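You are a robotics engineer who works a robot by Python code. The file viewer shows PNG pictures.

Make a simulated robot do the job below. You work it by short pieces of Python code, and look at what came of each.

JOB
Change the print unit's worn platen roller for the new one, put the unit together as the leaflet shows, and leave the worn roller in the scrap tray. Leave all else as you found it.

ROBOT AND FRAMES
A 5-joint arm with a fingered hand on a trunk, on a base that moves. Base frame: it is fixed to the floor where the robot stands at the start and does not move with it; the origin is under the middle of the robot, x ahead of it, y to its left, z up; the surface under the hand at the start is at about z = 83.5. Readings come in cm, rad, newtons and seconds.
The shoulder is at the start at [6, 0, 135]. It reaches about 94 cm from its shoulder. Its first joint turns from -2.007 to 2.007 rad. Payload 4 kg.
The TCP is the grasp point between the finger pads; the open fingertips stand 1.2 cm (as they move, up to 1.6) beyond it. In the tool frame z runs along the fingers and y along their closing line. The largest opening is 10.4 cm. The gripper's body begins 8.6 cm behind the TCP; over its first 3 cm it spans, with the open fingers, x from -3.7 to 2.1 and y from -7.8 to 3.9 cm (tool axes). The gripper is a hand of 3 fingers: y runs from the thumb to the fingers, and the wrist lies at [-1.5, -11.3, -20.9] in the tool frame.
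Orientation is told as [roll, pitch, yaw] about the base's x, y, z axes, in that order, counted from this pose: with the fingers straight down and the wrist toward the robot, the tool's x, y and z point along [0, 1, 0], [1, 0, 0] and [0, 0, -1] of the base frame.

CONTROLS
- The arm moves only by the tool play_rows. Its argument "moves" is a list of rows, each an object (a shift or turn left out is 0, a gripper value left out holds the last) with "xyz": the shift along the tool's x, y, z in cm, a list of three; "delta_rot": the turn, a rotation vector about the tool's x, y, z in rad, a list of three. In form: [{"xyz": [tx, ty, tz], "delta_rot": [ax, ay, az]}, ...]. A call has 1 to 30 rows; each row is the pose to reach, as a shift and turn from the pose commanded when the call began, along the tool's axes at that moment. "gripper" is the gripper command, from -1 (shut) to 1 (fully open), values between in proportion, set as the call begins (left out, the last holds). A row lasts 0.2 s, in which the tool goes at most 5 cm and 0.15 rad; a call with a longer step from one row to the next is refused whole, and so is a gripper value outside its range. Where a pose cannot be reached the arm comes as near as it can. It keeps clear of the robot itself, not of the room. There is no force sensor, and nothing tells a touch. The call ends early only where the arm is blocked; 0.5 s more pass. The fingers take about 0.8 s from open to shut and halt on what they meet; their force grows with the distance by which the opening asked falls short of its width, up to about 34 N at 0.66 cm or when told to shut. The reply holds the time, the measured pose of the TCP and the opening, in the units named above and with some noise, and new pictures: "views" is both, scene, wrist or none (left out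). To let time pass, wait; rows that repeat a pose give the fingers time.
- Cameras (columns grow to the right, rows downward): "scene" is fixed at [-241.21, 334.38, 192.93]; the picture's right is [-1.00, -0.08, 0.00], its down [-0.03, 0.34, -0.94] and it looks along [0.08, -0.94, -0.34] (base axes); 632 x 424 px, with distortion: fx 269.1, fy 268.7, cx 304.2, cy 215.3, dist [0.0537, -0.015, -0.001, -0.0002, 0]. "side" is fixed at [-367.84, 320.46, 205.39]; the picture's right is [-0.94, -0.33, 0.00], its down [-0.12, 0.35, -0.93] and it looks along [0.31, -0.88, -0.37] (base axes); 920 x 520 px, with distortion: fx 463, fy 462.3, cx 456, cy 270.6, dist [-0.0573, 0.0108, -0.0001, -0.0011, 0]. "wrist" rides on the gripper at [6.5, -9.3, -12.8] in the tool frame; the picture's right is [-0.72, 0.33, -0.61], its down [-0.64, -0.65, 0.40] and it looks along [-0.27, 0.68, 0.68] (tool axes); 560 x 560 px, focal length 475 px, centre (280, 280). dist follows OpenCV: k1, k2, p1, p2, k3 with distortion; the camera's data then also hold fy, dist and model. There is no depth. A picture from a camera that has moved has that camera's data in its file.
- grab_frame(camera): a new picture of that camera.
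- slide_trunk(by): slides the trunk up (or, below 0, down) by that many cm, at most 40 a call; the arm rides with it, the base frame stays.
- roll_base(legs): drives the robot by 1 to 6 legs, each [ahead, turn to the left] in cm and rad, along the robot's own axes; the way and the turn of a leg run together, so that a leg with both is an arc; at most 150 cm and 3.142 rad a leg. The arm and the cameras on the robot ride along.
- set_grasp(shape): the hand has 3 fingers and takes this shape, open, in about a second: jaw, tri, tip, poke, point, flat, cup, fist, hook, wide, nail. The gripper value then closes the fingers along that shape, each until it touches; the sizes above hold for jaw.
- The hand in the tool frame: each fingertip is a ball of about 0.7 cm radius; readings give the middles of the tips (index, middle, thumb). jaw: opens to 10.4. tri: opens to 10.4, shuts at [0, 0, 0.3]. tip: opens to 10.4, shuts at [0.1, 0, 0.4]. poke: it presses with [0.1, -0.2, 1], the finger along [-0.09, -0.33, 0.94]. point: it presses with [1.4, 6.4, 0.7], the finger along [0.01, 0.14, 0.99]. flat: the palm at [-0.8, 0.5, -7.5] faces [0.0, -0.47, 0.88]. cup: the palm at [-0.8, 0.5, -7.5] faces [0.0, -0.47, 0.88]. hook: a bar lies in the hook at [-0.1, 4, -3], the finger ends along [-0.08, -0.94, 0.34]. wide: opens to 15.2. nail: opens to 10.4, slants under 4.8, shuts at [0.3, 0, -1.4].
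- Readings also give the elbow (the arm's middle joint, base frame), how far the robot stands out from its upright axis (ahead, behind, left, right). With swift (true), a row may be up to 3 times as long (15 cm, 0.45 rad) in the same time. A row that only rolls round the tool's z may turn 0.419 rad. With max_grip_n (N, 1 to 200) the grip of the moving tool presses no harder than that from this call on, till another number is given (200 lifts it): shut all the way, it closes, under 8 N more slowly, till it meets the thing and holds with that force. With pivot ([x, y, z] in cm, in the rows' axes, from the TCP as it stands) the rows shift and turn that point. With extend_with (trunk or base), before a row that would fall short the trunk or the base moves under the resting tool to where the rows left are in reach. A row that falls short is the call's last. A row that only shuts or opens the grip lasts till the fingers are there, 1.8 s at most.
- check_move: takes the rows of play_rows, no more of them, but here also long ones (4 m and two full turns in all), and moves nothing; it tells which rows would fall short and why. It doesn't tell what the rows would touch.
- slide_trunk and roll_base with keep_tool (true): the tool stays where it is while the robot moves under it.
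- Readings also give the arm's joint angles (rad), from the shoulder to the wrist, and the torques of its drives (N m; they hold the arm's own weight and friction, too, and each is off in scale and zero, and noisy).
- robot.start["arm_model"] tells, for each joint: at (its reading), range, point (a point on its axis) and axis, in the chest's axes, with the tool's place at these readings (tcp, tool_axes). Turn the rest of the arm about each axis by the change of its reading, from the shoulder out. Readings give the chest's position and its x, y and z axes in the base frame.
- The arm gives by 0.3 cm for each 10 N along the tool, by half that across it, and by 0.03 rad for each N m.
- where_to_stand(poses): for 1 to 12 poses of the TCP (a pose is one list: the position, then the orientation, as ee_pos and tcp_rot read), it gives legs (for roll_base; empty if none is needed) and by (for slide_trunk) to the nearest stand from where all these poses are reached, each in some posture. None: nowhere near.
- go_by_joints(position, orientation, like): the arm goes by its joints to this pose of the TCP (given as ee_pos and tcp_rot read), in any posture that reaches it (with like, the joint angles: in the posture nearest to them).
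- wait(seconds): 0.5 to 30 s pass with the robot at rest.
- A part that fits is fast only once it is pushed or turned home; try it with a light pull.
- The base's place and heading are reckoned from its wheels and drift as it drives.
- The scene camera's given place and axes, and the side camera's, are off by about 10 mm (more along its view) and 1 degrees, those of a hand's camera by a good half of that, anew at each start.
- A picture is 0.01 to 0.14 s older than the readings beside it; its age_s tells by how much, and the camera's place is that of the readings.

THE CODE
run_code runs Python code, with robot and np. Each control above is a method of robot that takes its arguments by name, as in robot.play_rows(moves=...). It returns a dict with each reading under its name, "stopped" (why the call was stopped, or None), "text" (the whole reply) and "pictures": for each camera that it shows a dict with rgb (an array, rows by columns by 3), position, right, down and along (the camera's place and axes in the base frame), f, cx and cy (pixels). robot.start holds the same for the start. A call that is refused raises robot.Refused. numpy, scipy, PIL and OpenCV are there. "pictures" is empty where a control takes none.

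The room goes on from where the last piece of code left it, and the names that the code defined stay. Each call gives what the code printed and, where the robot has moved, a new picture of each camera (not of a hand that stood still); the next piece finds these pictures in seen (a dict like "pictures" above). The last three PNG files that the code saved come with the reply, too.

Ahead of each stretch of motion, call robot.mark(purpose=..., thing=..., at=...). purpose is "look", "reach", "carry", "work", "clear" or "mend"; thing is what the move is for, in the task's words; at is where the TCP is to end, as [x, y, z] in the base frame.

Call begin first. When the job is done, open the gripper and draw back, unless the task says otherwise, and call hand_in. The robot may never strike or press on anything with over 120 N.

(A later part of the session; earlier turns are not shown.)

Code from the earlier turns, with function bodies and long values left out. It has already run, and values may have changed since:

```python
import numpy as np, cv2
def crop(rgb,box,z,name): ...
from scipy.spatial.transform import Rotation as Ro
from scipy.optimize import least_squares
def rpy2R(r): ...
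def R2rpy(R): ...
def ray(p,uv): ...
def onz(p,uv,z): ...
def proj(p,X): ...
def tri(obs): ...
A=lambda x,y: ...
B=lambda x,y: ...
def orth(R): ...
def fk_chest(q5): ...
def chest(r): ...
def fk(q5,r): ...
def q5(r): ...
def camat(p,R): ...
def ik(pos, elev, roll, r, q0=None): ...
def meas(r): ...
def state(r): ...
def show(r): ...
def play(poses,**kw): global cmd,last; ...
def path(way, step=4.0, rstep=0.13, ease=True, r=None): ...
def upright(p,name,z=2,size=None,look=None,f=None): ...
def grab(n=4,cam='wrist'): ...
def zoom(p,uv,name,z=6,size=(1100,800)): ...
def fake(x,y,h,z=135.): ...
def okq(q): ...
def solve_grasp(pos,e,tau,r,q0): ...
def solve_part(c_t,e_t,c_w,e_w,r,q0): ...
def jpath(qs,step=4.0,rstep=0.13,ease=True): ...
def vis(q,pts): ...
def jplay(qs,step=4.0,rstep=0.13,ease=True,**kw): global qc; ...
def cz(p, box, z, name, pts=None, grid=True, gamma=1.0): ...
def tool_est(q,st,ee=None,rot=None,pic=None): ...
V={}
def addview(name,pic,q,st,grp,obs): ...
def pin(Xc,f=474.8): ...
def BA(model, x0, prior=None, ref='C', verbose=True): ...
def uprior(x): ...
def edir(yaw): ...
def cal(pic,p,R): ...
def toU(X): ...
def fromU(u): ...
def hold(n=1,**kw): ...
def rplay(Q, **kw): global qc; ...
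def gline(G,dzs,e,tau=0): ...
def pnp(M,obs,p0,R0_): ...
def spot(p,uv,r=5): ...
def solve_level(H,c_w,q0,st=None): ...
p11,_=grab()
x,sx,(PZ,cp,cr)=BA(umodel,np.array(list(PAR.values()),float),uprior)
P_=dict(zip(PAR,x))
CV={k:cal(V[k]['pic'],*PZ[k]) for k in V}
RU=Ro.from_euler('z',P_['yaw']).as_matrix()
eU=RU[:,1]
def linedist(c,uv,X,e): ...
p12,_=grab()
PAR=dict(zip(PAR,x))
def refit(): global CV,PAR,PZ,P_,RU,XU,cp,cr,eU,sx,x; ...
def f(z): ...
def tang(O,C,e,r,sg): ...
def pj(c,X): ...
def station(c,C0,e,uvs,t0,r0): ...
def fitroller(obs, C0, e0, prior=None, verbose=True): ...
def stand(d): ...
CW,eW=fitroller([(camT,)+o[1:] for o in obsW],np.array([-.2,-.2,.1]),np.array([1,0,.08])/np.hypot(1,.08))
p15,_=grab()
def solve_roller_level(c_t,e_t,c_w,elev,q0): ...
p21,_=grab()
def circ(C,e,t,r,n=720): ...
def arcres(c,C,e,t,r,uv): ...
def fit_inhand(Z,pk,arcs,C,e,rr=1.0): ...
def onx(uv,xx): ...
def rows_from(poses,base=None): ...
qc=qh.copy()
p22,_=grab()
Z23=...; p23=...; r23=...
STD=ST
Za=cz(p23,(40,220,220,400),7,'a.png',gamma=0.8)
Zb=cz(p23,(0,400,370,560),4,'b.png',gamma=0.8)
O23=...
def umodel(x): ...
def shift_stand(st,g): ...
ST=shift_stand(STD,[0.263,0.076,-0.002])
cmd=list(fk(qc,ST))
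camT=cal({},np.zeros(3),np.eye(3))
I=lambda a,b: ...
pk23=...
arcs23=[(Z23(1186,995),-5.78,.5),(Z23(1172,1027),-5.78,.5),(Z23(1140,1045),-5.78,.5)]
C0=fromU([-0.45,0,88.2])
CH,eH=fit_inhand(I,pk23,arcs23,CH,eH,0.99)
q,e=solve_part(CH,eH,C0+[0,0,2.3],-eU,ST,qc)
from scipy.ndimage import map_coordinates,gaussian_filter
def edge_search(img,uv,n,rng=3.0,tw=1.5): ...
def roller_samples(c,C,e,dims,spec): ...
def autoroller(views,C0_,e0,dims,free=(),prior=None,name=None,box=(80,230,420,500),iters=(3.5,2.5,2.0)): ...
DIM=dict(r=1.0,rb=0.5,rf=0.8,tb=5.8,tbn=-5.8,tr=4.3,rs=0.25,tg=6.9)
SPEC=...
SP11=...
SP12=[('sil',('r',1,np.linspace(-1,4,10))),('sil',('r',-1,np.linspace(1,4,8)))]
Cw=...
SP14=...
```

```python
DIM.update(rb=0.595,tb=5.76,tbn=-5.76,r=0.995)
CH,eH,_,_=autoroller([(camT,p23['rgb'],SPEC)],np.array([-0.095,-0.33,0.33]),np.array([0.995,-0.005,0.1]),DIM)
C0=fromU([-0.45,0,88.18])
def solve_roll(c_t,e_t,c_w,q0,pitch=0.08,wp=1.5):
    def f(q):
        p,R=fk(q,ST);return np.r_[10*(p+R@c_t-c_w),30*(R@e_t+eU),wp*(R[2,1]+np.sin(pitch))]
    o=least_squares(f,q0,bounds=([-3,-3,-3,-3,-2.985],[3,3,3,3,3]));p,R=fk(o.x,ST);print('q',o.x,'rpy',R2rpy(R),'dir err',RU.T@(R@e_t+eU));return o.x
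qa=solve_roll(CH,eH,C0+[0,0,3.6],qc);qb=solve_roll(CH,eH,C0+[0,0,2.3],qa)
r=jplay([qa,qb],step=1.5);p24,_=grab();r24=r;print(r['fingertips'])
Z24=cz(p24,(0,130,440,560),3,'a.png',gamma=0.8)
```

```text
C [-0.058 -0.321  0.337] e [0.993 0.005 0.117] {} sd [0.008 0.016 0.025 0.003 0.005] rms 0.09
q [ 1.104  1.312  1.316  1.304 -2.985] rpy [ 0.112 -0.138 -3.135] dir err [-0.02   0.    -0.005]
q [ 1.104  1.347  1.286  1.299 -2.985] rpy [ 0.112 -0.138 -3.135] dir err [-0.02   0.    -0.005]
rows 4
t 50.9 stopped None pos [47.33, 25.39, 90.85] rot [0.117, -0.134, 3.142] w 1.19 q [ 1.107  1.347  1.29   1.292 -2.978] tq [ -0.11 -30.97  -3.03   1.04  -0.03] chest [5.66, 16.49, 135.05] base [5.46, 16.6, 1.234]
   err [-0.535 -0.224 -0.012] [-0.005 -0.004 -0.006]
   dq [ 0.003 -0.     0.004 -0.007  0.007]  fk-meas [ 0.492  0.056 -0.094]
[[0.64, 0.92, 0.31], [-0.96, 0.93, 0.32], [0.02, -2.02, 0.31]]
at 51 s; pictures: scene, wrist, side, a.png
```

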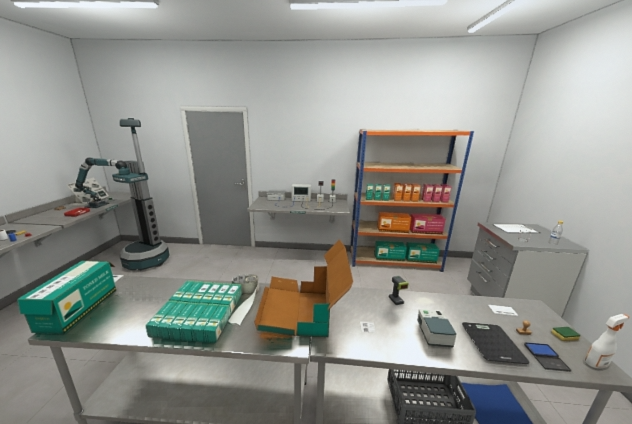

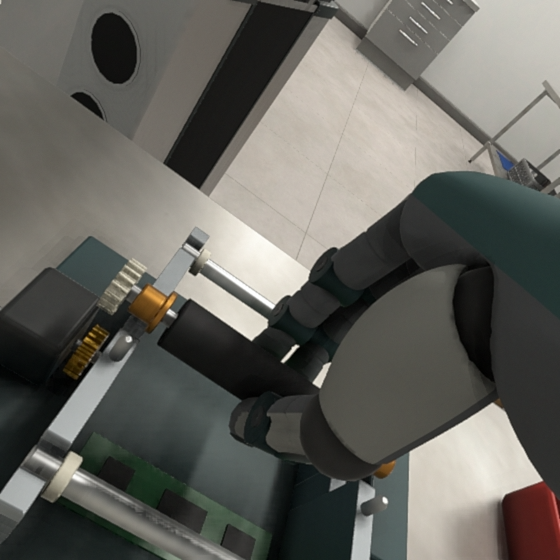

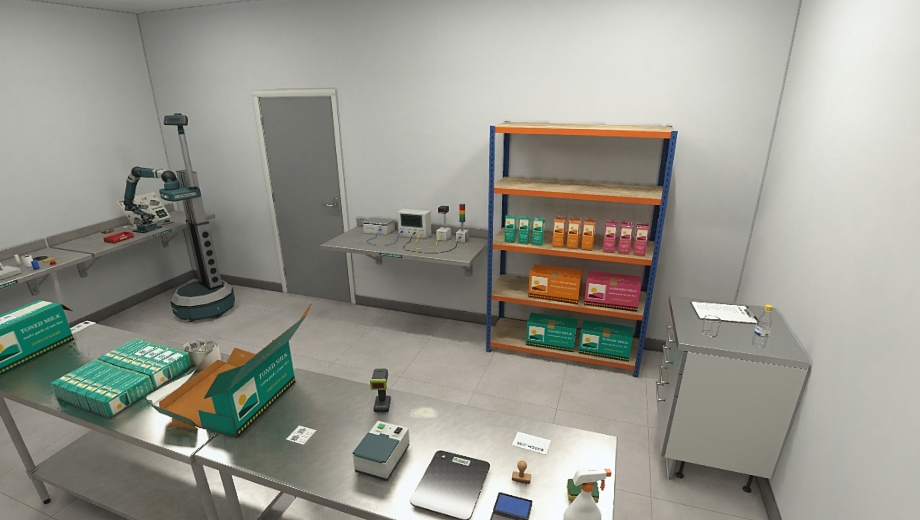

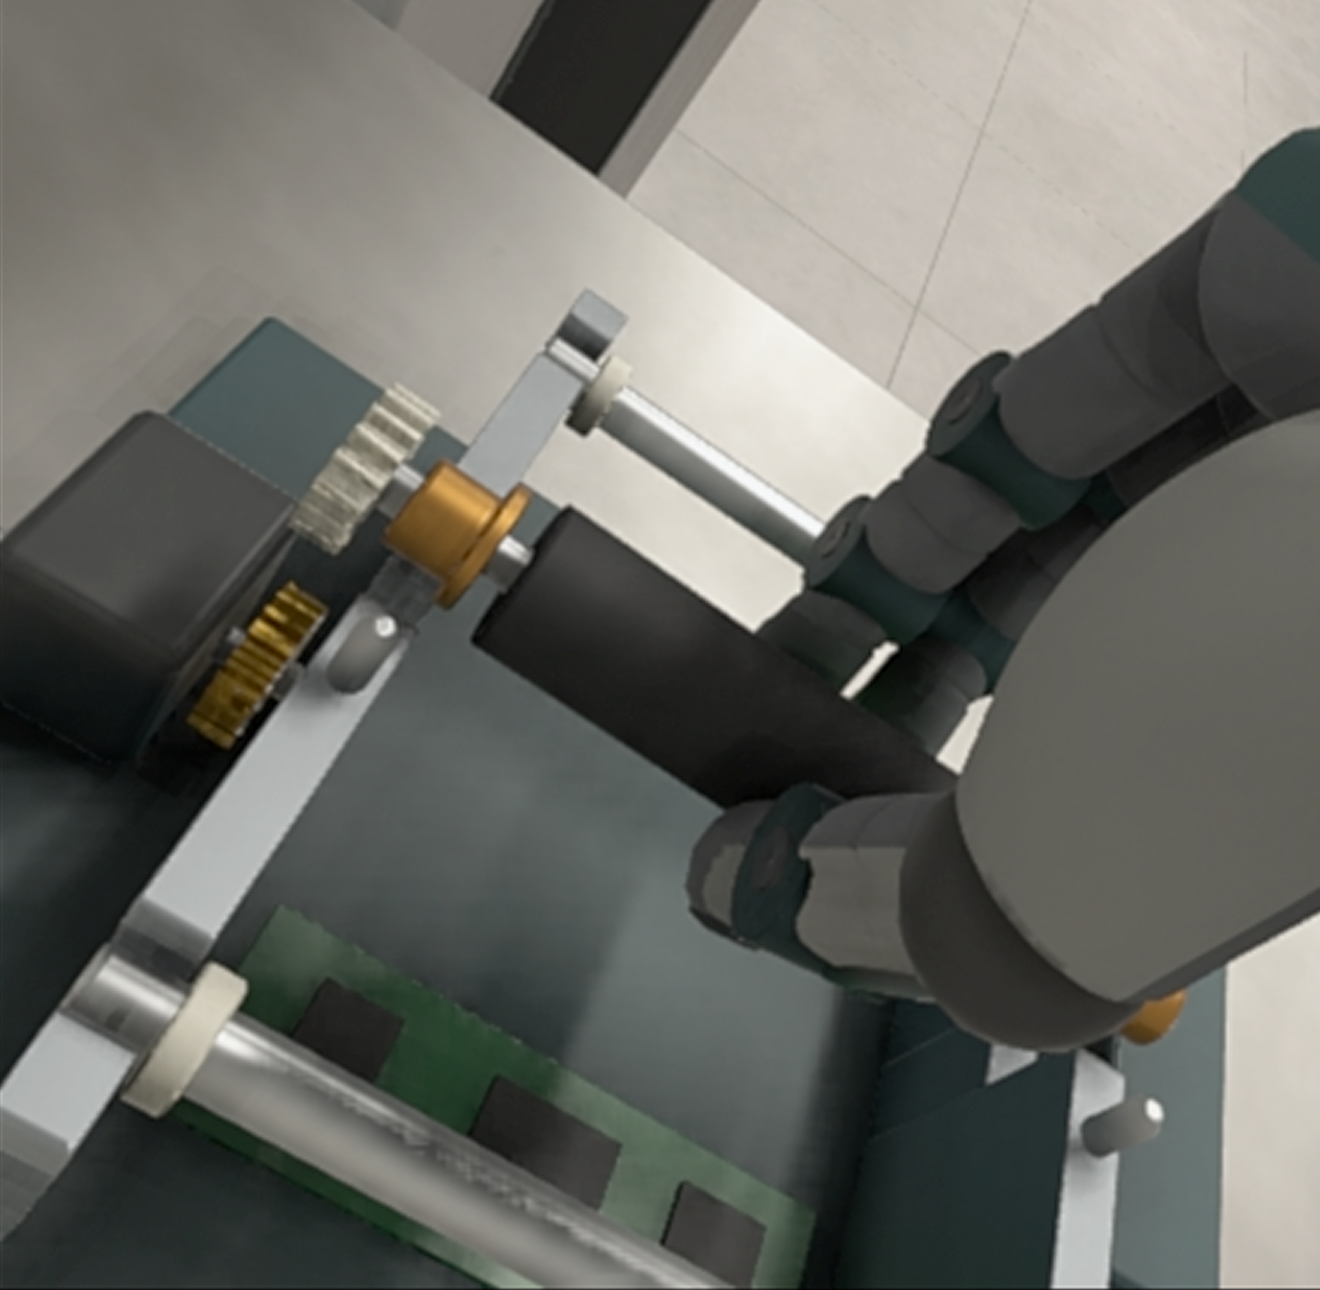

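```python
O24={k:Z24(*v) for k,v in dict(bFR=(270,315),fpRo=(587,287),fpRi=(629,316),cFR=(599,395),cBR=(185,1040),pinR=(384,624),pinL=(1154,1111),sLBi=(1076,1047),sLBo=(1124,1071),sRBi=(415,631),j5=(328,977),j4=(405,1020),j3=(498,1075),j2=(622,1145),j1=(683,1179),j0=(768,1229)).items()}
O23.update({k:Zb(*v) for k,v in dict(j5=(420,129),j4=(502,177),j3=(604,230),j2=(736,300),j1=(802,339),j0=(891,390)).items()})
PAR.update({f'j{i}u':2 for i in range(6)})
um4=umodel
def umodel(x):
    X=um4(x);P=dict(zip(PAR,x));c,s_=np.cos(P['yaw']),np.sin(P['yaw'])
    W=lambda u,v,z:np.array([P['x']+c*u-s_*v,P['y']+s_*u+c*v,z])
    for i in range(6):X[f'j{i}']=W(P[f'j{i}u'],P[f'k{i}v'],P['kz'])
    return X
V['p23']['st']=ST
addview('p24',p24,q5(r24),ST,'D',O24)
refit();camT=cal({},np.zeros(3),np.eye(3))
C0=fromU([P_['su'],0,88.18])
CH,eH,_,_=autoroller([(camT,p24['rgb'],SPEC)],CH,eH,DIM)
p,R=PZ['p24'];print('tool vs fk',p-fk(q5(r24),ST)[0],'vs cmd',p-cmd[0])
for t in (5.4,0,-5.4):print(t,toU(p+R@(CH+t*eH)))
```

```text
cost 83.65973015019831 mount [ 0.233 -0.592 -0.793  0.01  -0.006  0.014] +- [0.075 0.128 0.123 0.003 0.003 0.003] drift {'D': array([-0.013, -0.041,  0.001]), 'S0': array([0.062, 0.107, 0.023])}
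p2 [ 0.001  0.001 -0.024 -0.001 -0.001  0.   ] {'L1': [-1.1, 0.6]}
p3 [-0.022 -0.049 -0.003 -0.001  0.    -0.   ] {}
p4 [ 0.055  0.082  0.071  0.001 -0.     0.001] {'pinR': [1.3, 0.5]}
p5 [-0.053 -0.011 -0.     0.001  0.    -0.001] {}
p6 [ 0.009  0.032  0.016  0.001 -0.     0.   ] {}
p7 [ 0.035 -0.034  0.028  0.001  0.    -0.001] {'hFR': [-0.3, 1.0]}
p8 [-0.021  0.032  0.024  0.001  0.     0.   ] {}
p11 [-0.058 -0.055 -0.031 -0.001 -0.001  0.001] {'pinR': [0.3, -1.2], 'sLBi': [-0.5, 0.9]}
p12 [ 0.055  0.007  0.007  0.     0.    -0.   ] {'sRFo': [0.1, 1.3]}
p23 [-0.016  0.023 -0.039  0.     0.001 -0.   ] {'sRFo': [-0.5, 1.3], 'sRFi': [-0.5, 0.9], 'sRBi': [1.0, 0.2], 'sLBi': [1.1, 1.2], 'k4': [1.1, 0.2]}
p24 [ 0.016 -0.024 -0.047  0.    -0.     0.   ] {'sLBi': [1.2, -0.2], 'sRBi': [1.2, -0.5]}
{'x': (48.568, 0.119), 'y': (25.655, 0.06), 'yaw': (0.021, 0.004), 'zh': (90.187, 0.142), 'hw': (2.192, 0.015), 'hl': (6.193, 0.03), 'zb': (84.506, 0.15), 'bw': (7.914, 0.042), 'bl': (9.919, 0.046), 'bu': (0.572, 0.033), 'pu': (1.326, 0.03), 'pv': (5.414, 0.027), 'pz': (90.622, 0.136), 'zt': (92.783, 0.143), 'P0u': (-0.768, 0.041), 'P0v': (1.246, 0.021), 'P1u': (-0.039, 0.044), 'P1v': (1.254, 0.022), 'L1u': (-0.713, 0.042), 'L1v': (-1.375, 0.027), 'cBu': (5.212, 0.04), 'cBz': (88.989, 0.138), 'cv': (4.706, 0.022), 'cFu': (-5.461, 0.036), 'cFz': (89.001, 0.141), 'lx': (63.915, 0.186), 'ly': (27.915, 0.095), 'lz': (83.838, 0.177), 'boxu': (-3.275, 0.056), 'boxv': (8.073, 0.038), 'boxz': (88.826, 0.176), 'finu': (0.842, 0.097), 'finv': (4.348, 0.026), 'finz': (90.802, 0.197), 'ribu': (-1.967, 0.084), 'ribv': (4.342, 0.026), 'ribz': (90.616, 0.215), 'postu': (6.62, 0.089), 'postv': (5.762, 0.03), 'postz': (89.573, 0.158), 'su': (-0.449, 0.028), 'sw': (0.773, 0.009), 'svi': (5.03, 0.025),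 'svo': (5.766, 0.028), 'sz': (89.549, 0.138), 'l0u': (-1.398, 0.106), 'l0v': (-1.786, 0.066), 'l0z': (88.869, 0.28), 'l1u': (-1.411, 0.106), 'l1v': (-2.861, 0.078), 'l1z': (88.944, 0.279), 'pcu': (4.168, 0.091), 'pcv': (4.321, 0.029), 'pcz': (85.019, 0.191), 'fpu': (-6.72, 0.051), 'kz': (84.949, 0.149), 'k0u': (3.53, 0.042), 'k1u': (3.518, 0.041), 'k2u': (3.522, 0.042), 'k3u': (3.513, 0.041), 'k4u': (3.546, 0.042), 'k5u': (3.49, 0.042), 'k0v': (3.569, 0.028), 'k1v': (2.193, 0.023), 'k2v': (1.149, 0.022), 'k3v': (-0.782, 0.018), 'k4v': (-2.247, 0.021), 'k5v': (-3.377, 0.023), 'j0u': (2.236, 0.037), 'j1u': (2.205, 0.037), 'j2u': (2.201, 0.038), 'j3u': (2.209, 0.037), 'j4u': (2.203, 0.038), 'j5u': (2.196, 0.037)}
C [-0.045 -0.345  0.326] e [0.993 0.002 0.118] {} sd [0.015 0.02  0.03  0.004 0.007] rms 0.16
tool vs fk [-0.006 -0.023 -0.047] vs cmd [-0.049 -0.192 -0.153]
5.4 [-0.591 -5.614 90.327]
0 [-0.458 -0.216 90.337]
-5.4 [-0.326  5.182 90.347]
at 51 s; pictures: none, as the robot has not moved
```

```python
off=PZ['p24'][0]-cmd[0];print(off)
def solve_roll(c_t,e_t,c_w,q0,pitch=0.0,wp=1.5,lim=-2.996):
    def f(q):
        p,R=fk(q,ST);return np.r_[10*(p+R@c_t-c_w),30*(R@e_t+eU),wp*(R[2,1]+np.sin(pitch))]
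    q0=np.array(q0);q0[4]=max(q0[4],lim+1e-4)
    o=least_squares(f,q0,bounds=([-3,-3,-3,-3,lim],[3,3,3,3,3]));p,R=fk(o.x,ST);print('q',o.x,'rpy',R2rpy(R),'dir err',RU.T@(R@e_t+eU));return o.x
pc,Rc=cmd;print('cmd roller',toU(pc+Rc@CH))
tw=pc+Rc@CH+RU@[0.01,0.23,-0.17]
qa=solve_roll(CH,eH,tw,qc,pitch=-0.13,wp=4)
r=rplay([qa]);p25,_=grab();r25=r
Z25=cz(p25,(0,130,440,560),3,'a.png',gamma=0.8)
```

```text
[-0.049 -0.192 -0.153]
cmd roller [-0.407 -0.021 90.489]
q [ 1.098  1.379  1.234  1.354 -2.991] rpy [ 0.112 -0.173 -3.126] dir err [-0.008  0.    -0.006]
t 51.5 stopped None pos [47.55, 25.68, 90.68] rot [0.115, -0.17, -3.129] w 1.19 q [ 1.101  1.379  1.236  1.351 -2.988] tq [ -0.39 -29.75  -3.18   1.23   0.08] chest [5.7, 16.51, 135.05] base [5.46, 16.6, 1.234]
   err [-0.334 -0.164 -0.023] [-0.003 -0.003 -0.003]
   dq [ 0.003 -0.     0.002 -0.003  0.003] fk-cmd [-0.016 -0.117 -0.047] tips [[0.64, 0.92, 0.31], [-0.96, 0.93, 0.32], [0.02, -2.02, 0.31]]
at 52 s; pictures: scene, wrist, side, a.png
```

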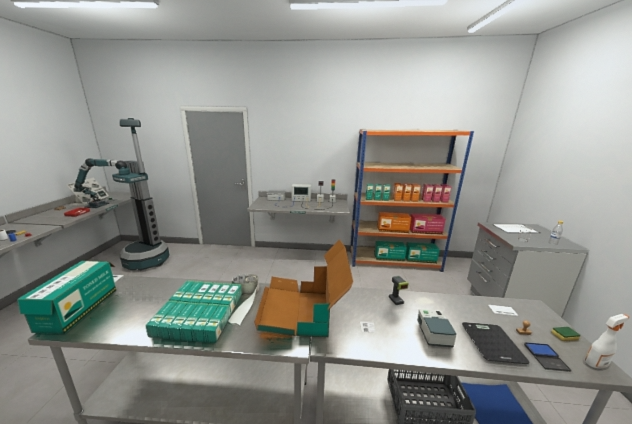

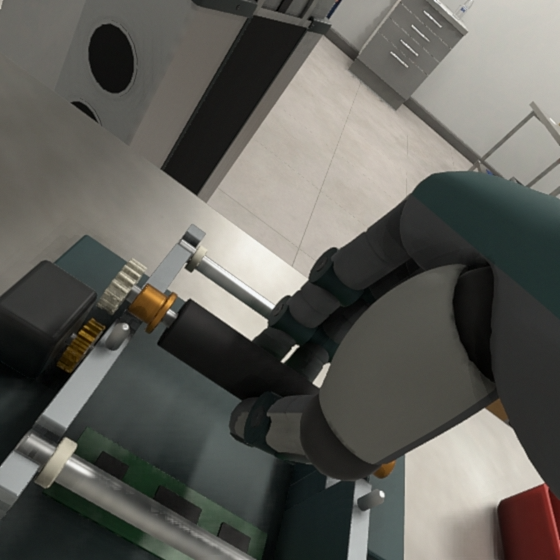

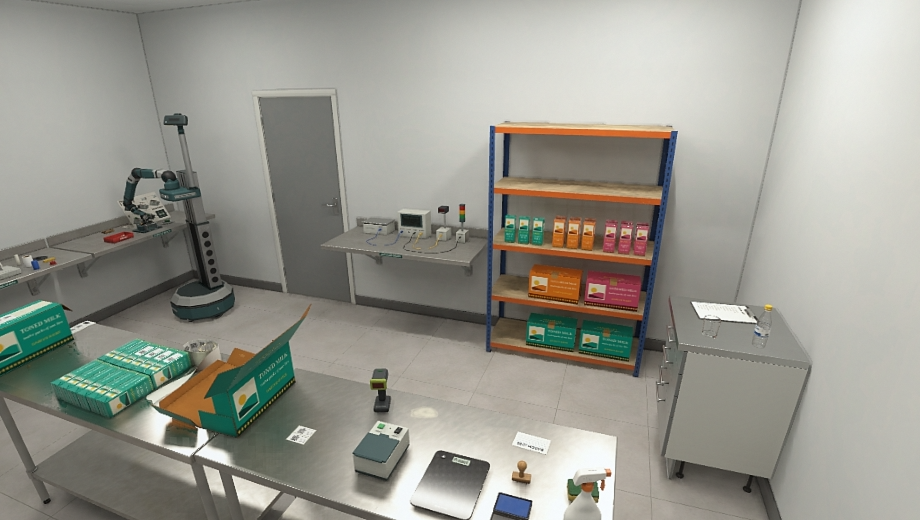

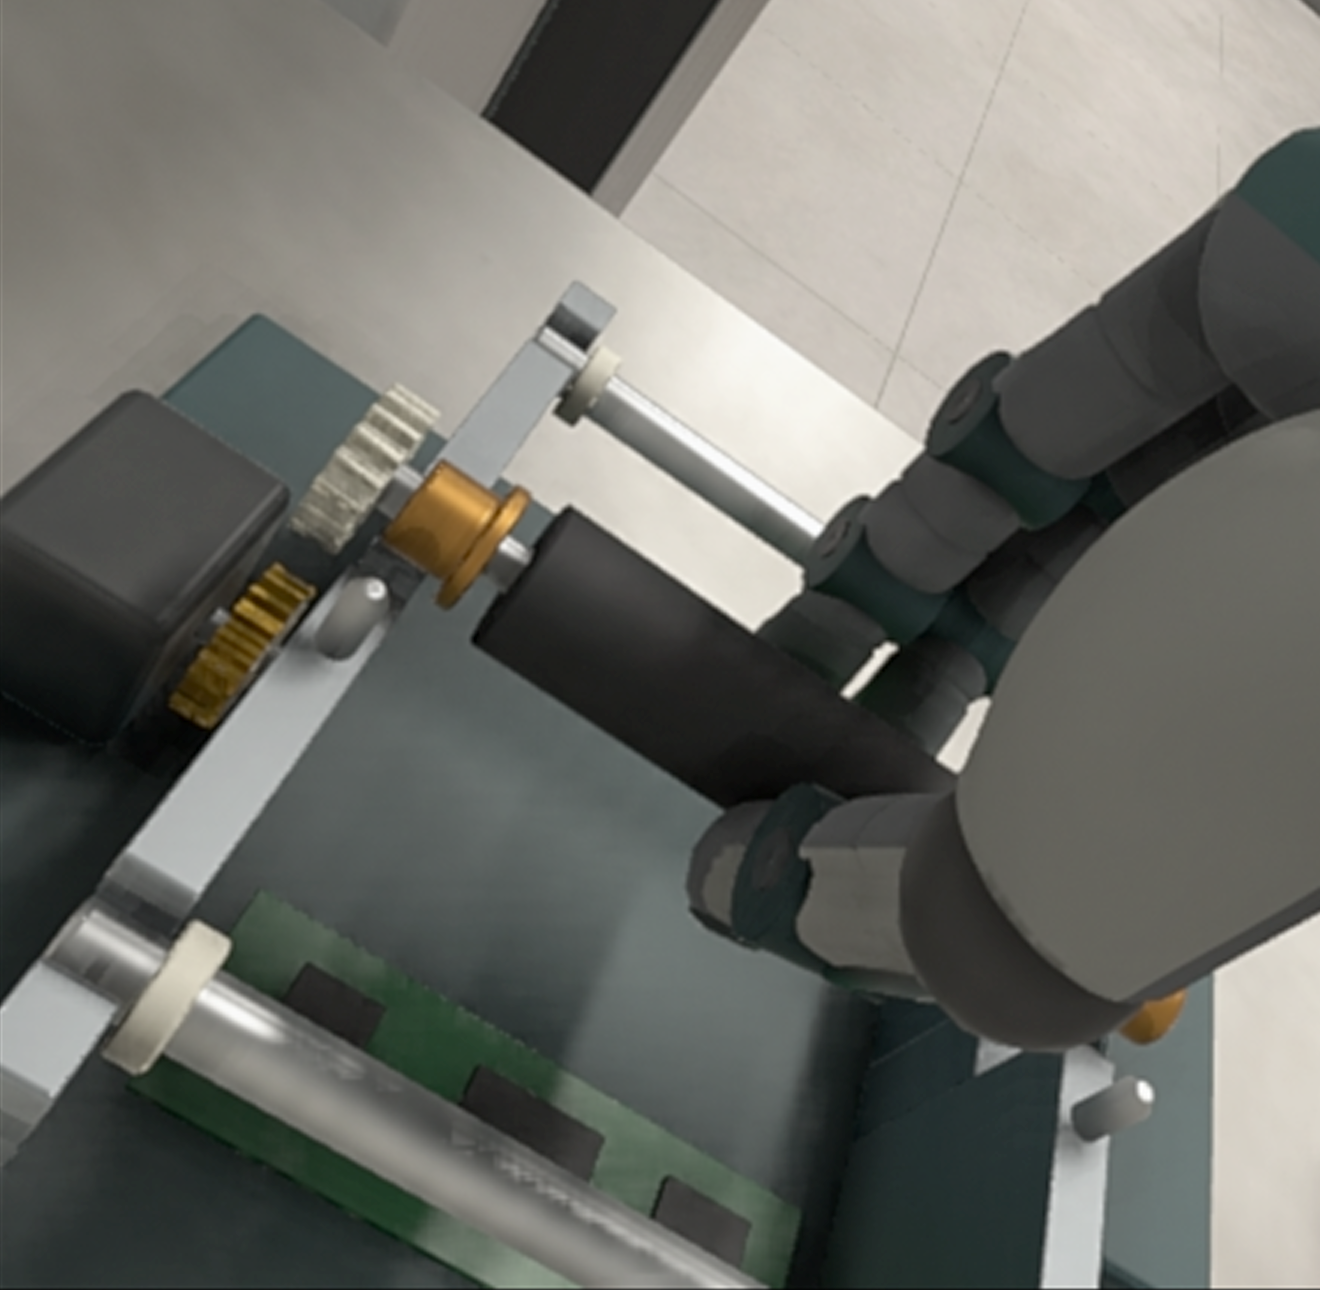

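```python
def locate(obs,q,st=None,verbose=True,soft=1.0):
    # tool pose from unit features, with a loose prior from the joints
    p0,Rr=fk(q,st or ST);XW=umodel(x);ks=[k for k in obs if k in XW];X=np.array([XW[k] for k in ks]);uv=np.array([obs[k] for k in ks])
    def un(z):return p0+z[:3],Ro.from_rotvec(z[3:]).as_matrix()@Rr
    def f(z):
        p,R=un(z);return np.r_[(pin((X-p-R@cp)@(R@cr))-uv).ravel()/0.6,z[:3]/(0.12*soft),z[3:]/(0.003*soft)]
    o=least_squares(f,np.zeros(6),loss='soft_l1')
    if verbose:print(' shift',o.x,'res',dict(zip(ks,(o.fun[:-6]*.6).reshape(-1,2).round(1).tolist())))
    return un(o.x)
O25={k:Z25(*v) for k,v in dict(bFR=(257,311),fpRo=(576,280),fpRi=(618,309),cFR=(588,385),cBR=(167,997),pinR=(375,591),pinL=(1145,1092),j5=(307,961),j4=(386,1005),j3=(480,1065),j2=(606,1138),j1=(667,1175),j0=(753,1226)).items()}
p,R=locate(O25,q5(r25));print('vs cmd',p-cmd[0])
for t in (5.4,0,-5.4):print(t,toU(p+R@(CH+t*eH)))
```

```text
shift [ 0.036 -0.031 -0.066  0.002  0.     0.002] res {'bFR': [0.3, 0.3], 'fpRo': [0.5, -0.0], 'fpRi': [-0.5, -0.3], 'cFR': [0.1, -0.1], 'cBR': [0.3, 0.5], 'pinR': [-0.7, -0.9], 'pinL': [-0.1, -0.2], 'j5': [0.6, 0.5], 'j4': [-0.4, 0.9], 'j3': [0.3, -0.0], 'j2': [-0.7, -0.4], 'j1': [0.4, -0.1], 'j0': [-0.8, 0.0]}
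vs cmd [ 0.02  -0.148 -0.113]
5.4 [-0.44  -5.339 90.175]
0 [-0.38   0.061 90.207]
-5.4 [-0.32   5.46  90.238]
at 52 s; pictures: none, as the robot has not moved
```

```python
pc,Rc=cmd;base_t=pc+Rc@CH+RU@[-0.06,-0.04,0];e_cmd=Rc@eH
def rline(dzs):
    Q=[];q=qc
    for dz in dzs:
        tg=base_t+[0,0,dz]
        def f(qq):
            p,R=fk(qq,ST);return np.r_[10*(p+R@CH-tg),100*Ro.from_matrix(R@Rc.T).as_rotvec()]
        q=least_squares(f,q).x;Q.append(q)
    return Q
robot.mark(purpose='work',thing='new platen roller: seat it in the slots',at=(pc+[0,0,-2.1]).tolist())
r=rplay(rline([-0.3,-0.65,-1.05]));p26,_=grab();r26=r
Z26=cz(p26,(0,130,440,560),3,'a.png',gamma=0.8)
o_=autoroller([(camT,p26['rgb'],SPEC)],CH,eH,DIM)
```

```text
t 52.5 stopped None pos [47.45, 25.7, 89.59] rot [0.115, -0.17, -3.129] w 1.21 q [ 1.101  1.407  1.213  1.346 -2.988] tq [ -0.54 -31.03  -3.44   0.99   0.01] chest [5.68, 16.5, 135.04] base [5.46, 16.6, 1.234]
   err [-0.375 -0.104 -0.063] [-0.003 -0.003 -0.003]
   dq [ 0.002 -0.     0.003 -0.004  0.004] fk-cmd [-0.035 -0.087 -0.056] tips [[0.64, 0.92, 0.31], [-0.96, 0.93, 0.32], [0.02, -2.02, 0.31]]
C [ 0.025 -0.369  0.292] e [0.99  0.011 0.14 ] {} sd [0.01  0.019 0.029 0.005 0.007] rms 0.17
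at 52 s; pictures: scene, wrist, side, a.png
```

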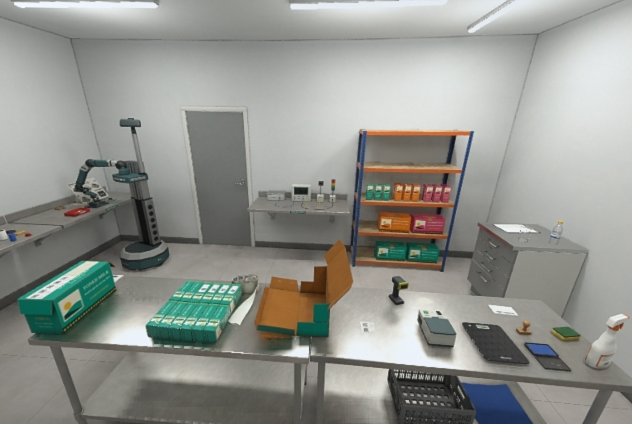

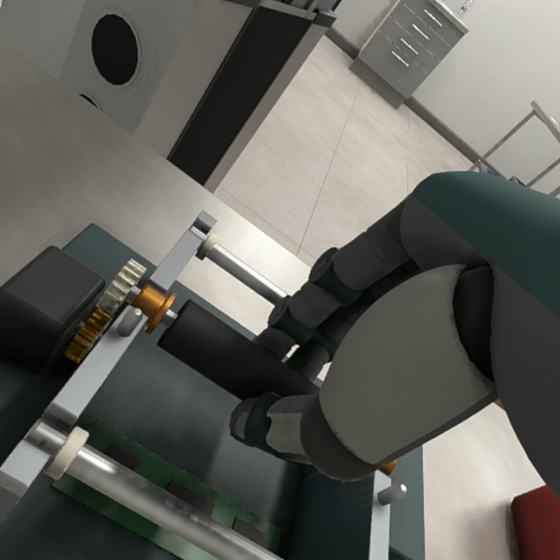

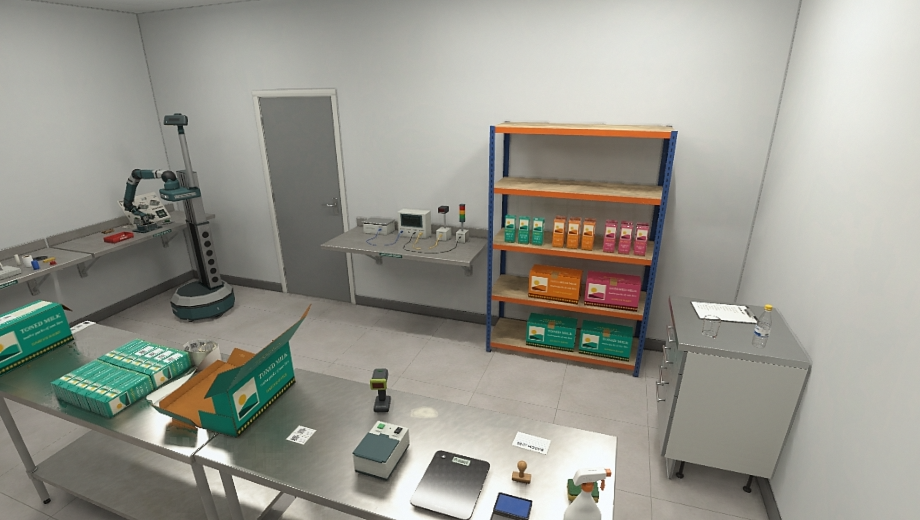

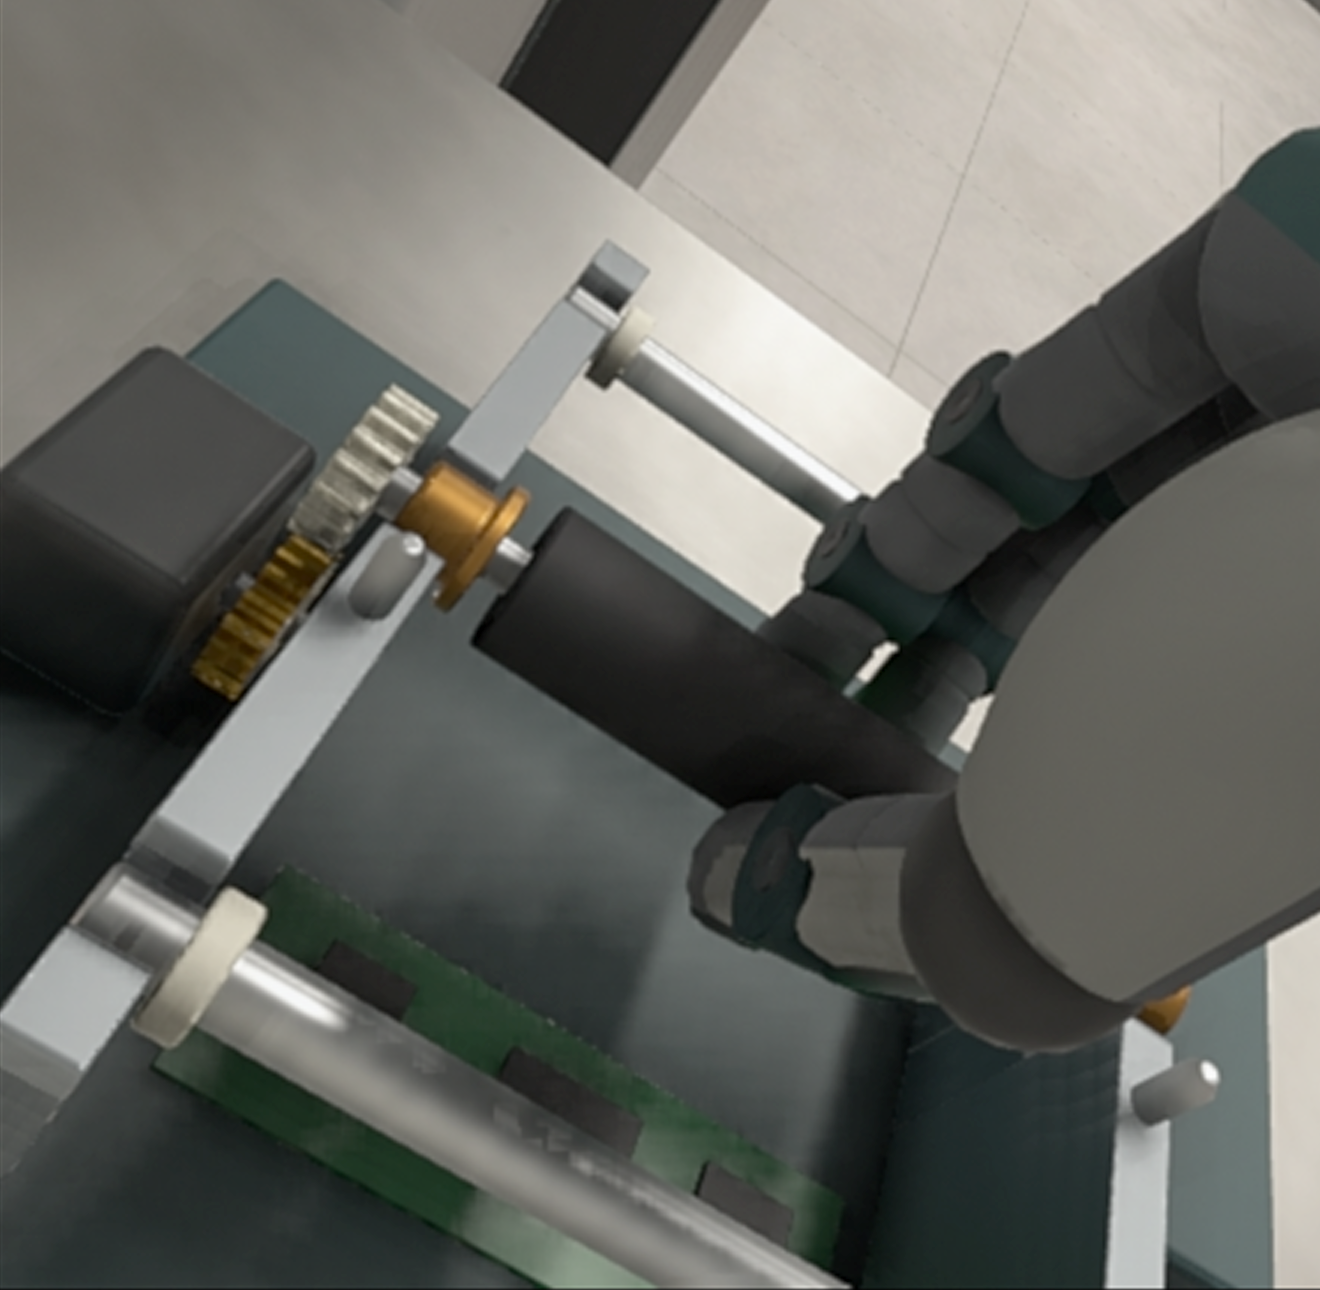

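```python
r=rplay(rline([-1.45,-1.8,-2.1,-2.35]));p27,_=grab();r27=r
Z27=cz(p27,(0,130,440,560),3,'a.png',gamma=0.8)
```

```text
t 53.4 stopped None pos [47.34, 25.62, 88.47] rot [0.115, -0.17, -3.129] w 1.21 q [ 1.101  1.44   1.18   1.346 -2.986] tq [ -0.23 -26.85  -3.12   0.14  -0.12] chest [5.64, 16.49, 135.06] base [5.46, 16.6, 1.234]
   err [-0.485 -0.184  0.117] [-0.003 -0.003 -0.003]
   dq [ 0.002 -0.004  0.005 -0.002  0.006] fk-cmd [ 0.005 -0.089  0.121] tips [[0.64, 0.92, 0.31], [-0.96, 0.93, 0.32], [0.03, -1.96, 0.15]]
at 53 s; pictures: scene, wrist, side, a.png
```

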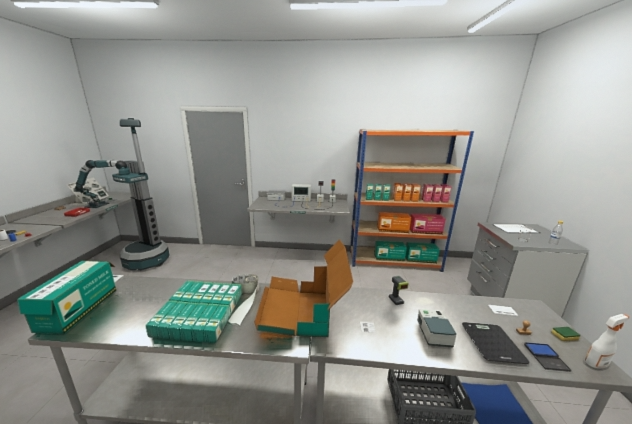

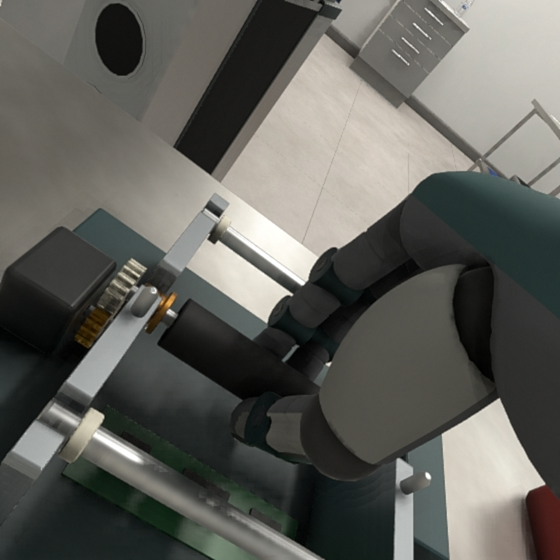

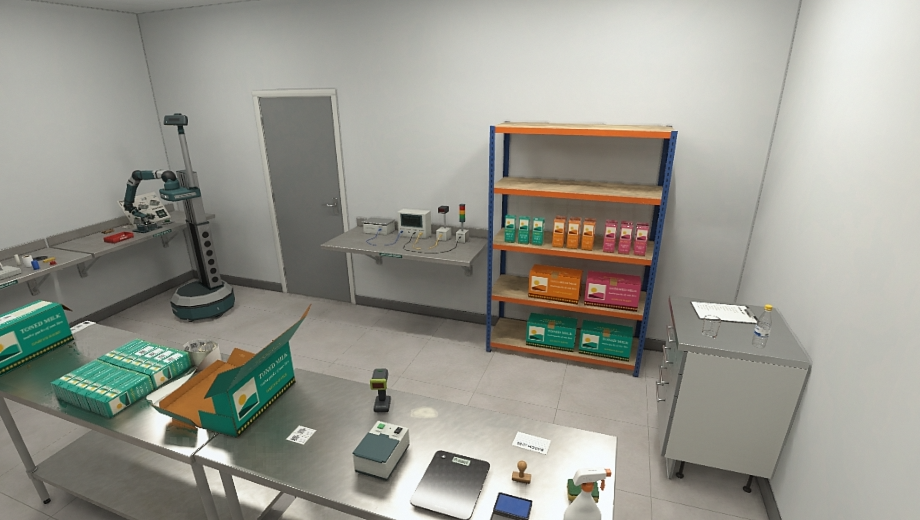

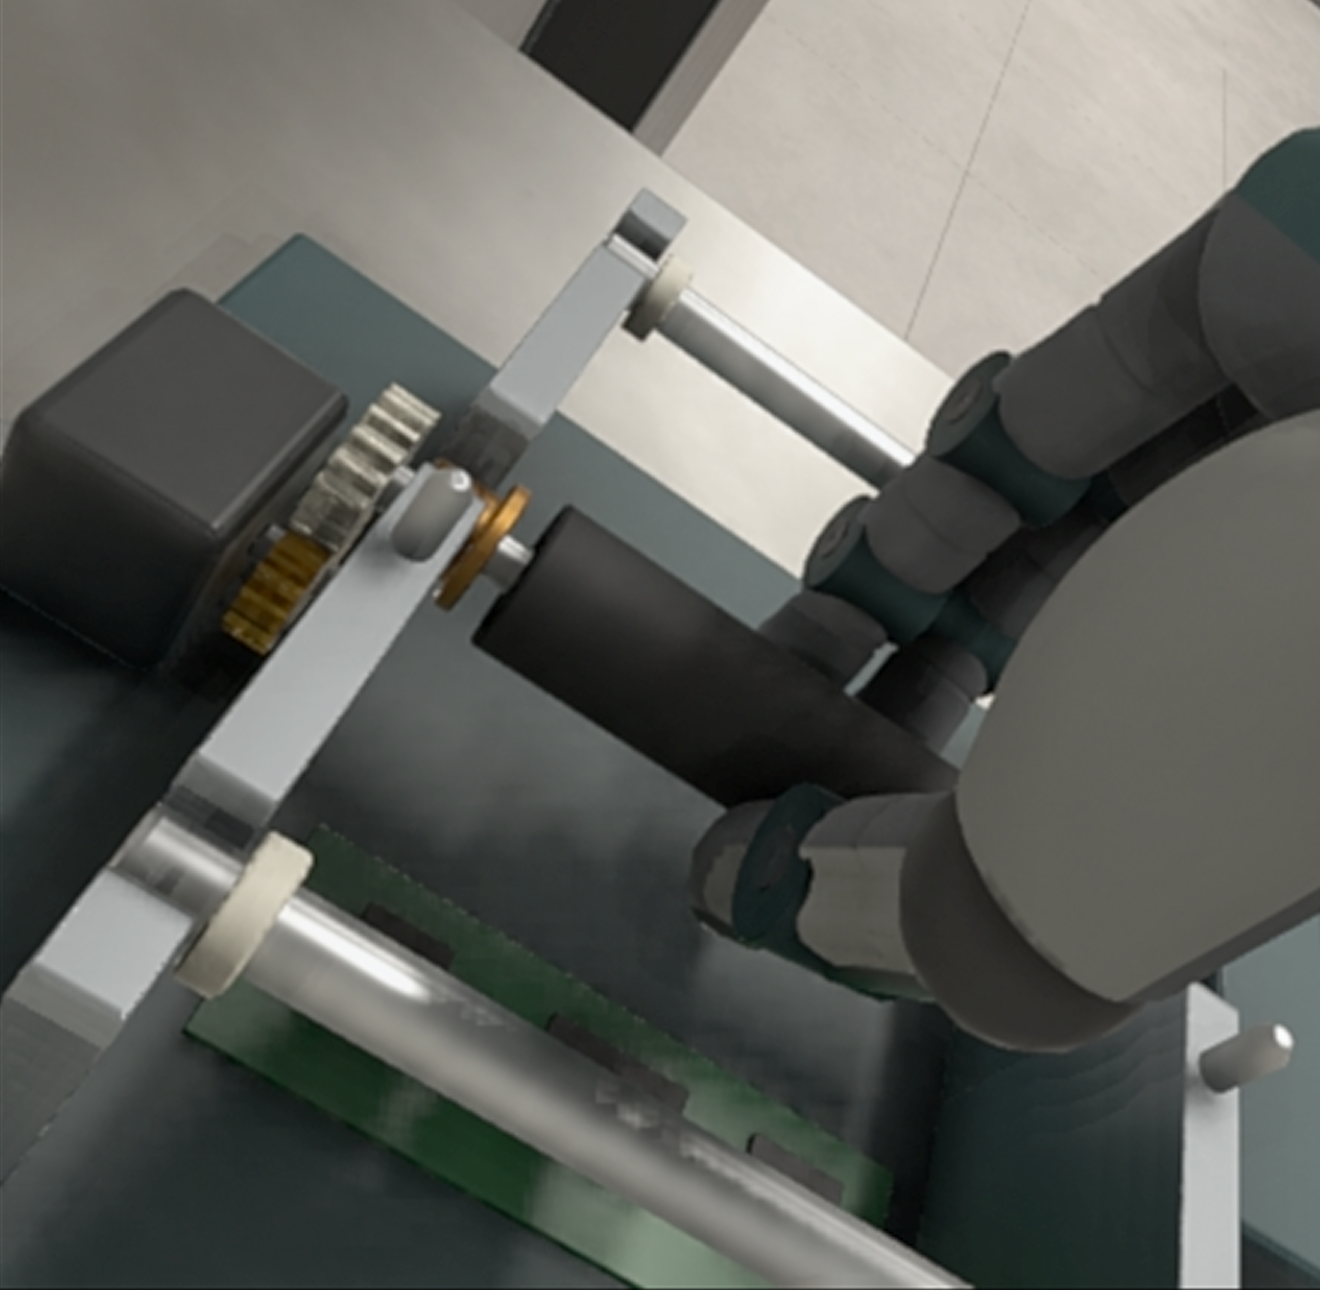

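```python
O27={k:Z27(*v) for k,v in dict(bFR=(300,231),fpRo=(644,186),fpRi=(688,217),cFR=(658,297),cBR=(245,914),pinR=(457,480),pinL=(1283,1040),sLBi=(1190,983),sLBo=(1238,1009),j5=(372,901),j3=(557,1012),j1=(757,1132),pcbR=(186,1024)).items()}
p,R=locate(O27,q5(r27));print('vs cmd',p-cmd[0])
SPv=[('sil',('r',1,np.linspace(-1.4,4.0,12))),('sil',('r',-1,np.linspace(0.9,4.0,8)))]
C_,e_,_,_=autoroller([(camT,p27['rgb'],SPv)],CH,eH,DIM,prior=lambda C,e:[(C[0]-CH[0])*50,(toU(p+R@C)[0]+0.45)*100,(RU.T@R@e)[0]*1000])
for t in (5.4,0,-5.4):print(t,toU(p+R@(CH+t*eH)),toU(p+R@(C_+t*e_)))
Cw,ew,dw,_=autoroller([(CV['p11'],p11['rgb'],SP11),(CV['p12'],p12['rgb'],SP12)],C0,eU,DIM,free=('r',),prior=lambda C,e:[(toU(C)[0]+0.45)*100,e[2]*300]);print('worn',toU(Cw))
```

```text
shift [-0.041 -0.074 -0.061  0.003  0.     0.002] res {'bFR': [-0.1, -0.0], 'fpRo': [0.5, 0.2], 'fpRi': [-0.4, 0.1], 'cFR': [0.3, -0.3], 'cBR': [-0.5, 1.1], 'pinR': [-0.1, -0.4], 'pinL': [0.1, -0.8], 'sLBi': [0.3, -1.3], 'sLBo': [-0.6, 0.2], 'j5': [0.3, 0.4], 'j3': [-0.1, 0.6], 'j1': [-0.4, 0.5], 'pcbR': [7.2, -5.8]}
vs cmd [-0.036 -0.163  0.06 ]
C [-0.045 -0.372  0.218] e [ 0.994 -0.01   0.113] {} sd [0.006 0.003 0.011 0.001 0.004] rms 0.19
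5.4 [-0.565 -5.392 87.997] [-0.451 -5.38  88.115]
0 [-0.496  0.008 88.03 ] [-0.451  0.02  88.131]
-5.4 [-0.427  5.407 88.063] [-0.45   5.42  88.147]
C [48.12  25.628 88.199] e [-0.023  1.     0.   ] {'r': np.float64(1.013)} sd [0.003 0.01  0.008 0.001 0.001 0.002] rms 0.1
worn [-0.449 -0.018 88.199]
at 53 s; pictures: none, as the robot has not moved
```

```python
robot.mark(purpose='clear',thing='new platen roller',at=(pc+[0,0,2.5]).tolist())
r=rplay(rline([-2.15,-2.1,-1.4,0.2,2.5]),gripper=-0.35);p28,_=grab();r28=r
Z28=cz(p28,(0,130,440,560),3,'a.png',gamma=0.8)
```

```text
t 55.0 stopped None pos [47.41, 25.96, 93.13] rot [0.116, -0.169, -3.128] w 3.46 q [ 1.098  1.307  1.3    1.356 -2.985] tq [ -0.18 -29.19  -3.41   1.12  -0.02] chest [5.69, 16.5, 135.04] base [5.46, 16.6, 1.234]
   err [-0.415  0.156 -0.073] [-0.004 -0.004 -0.001]
   dq [-0.001 -0.003  0.004 -0.006  0.007] fk-cmd [0.025 0.032 0.022] tips [[0.58, 2.38, 0.42], [-1.12, 2.44, 0.39], [-0.06, -2.55, 0.25]]
at 55 s; pictures: scene, wrist, side, a.png
```

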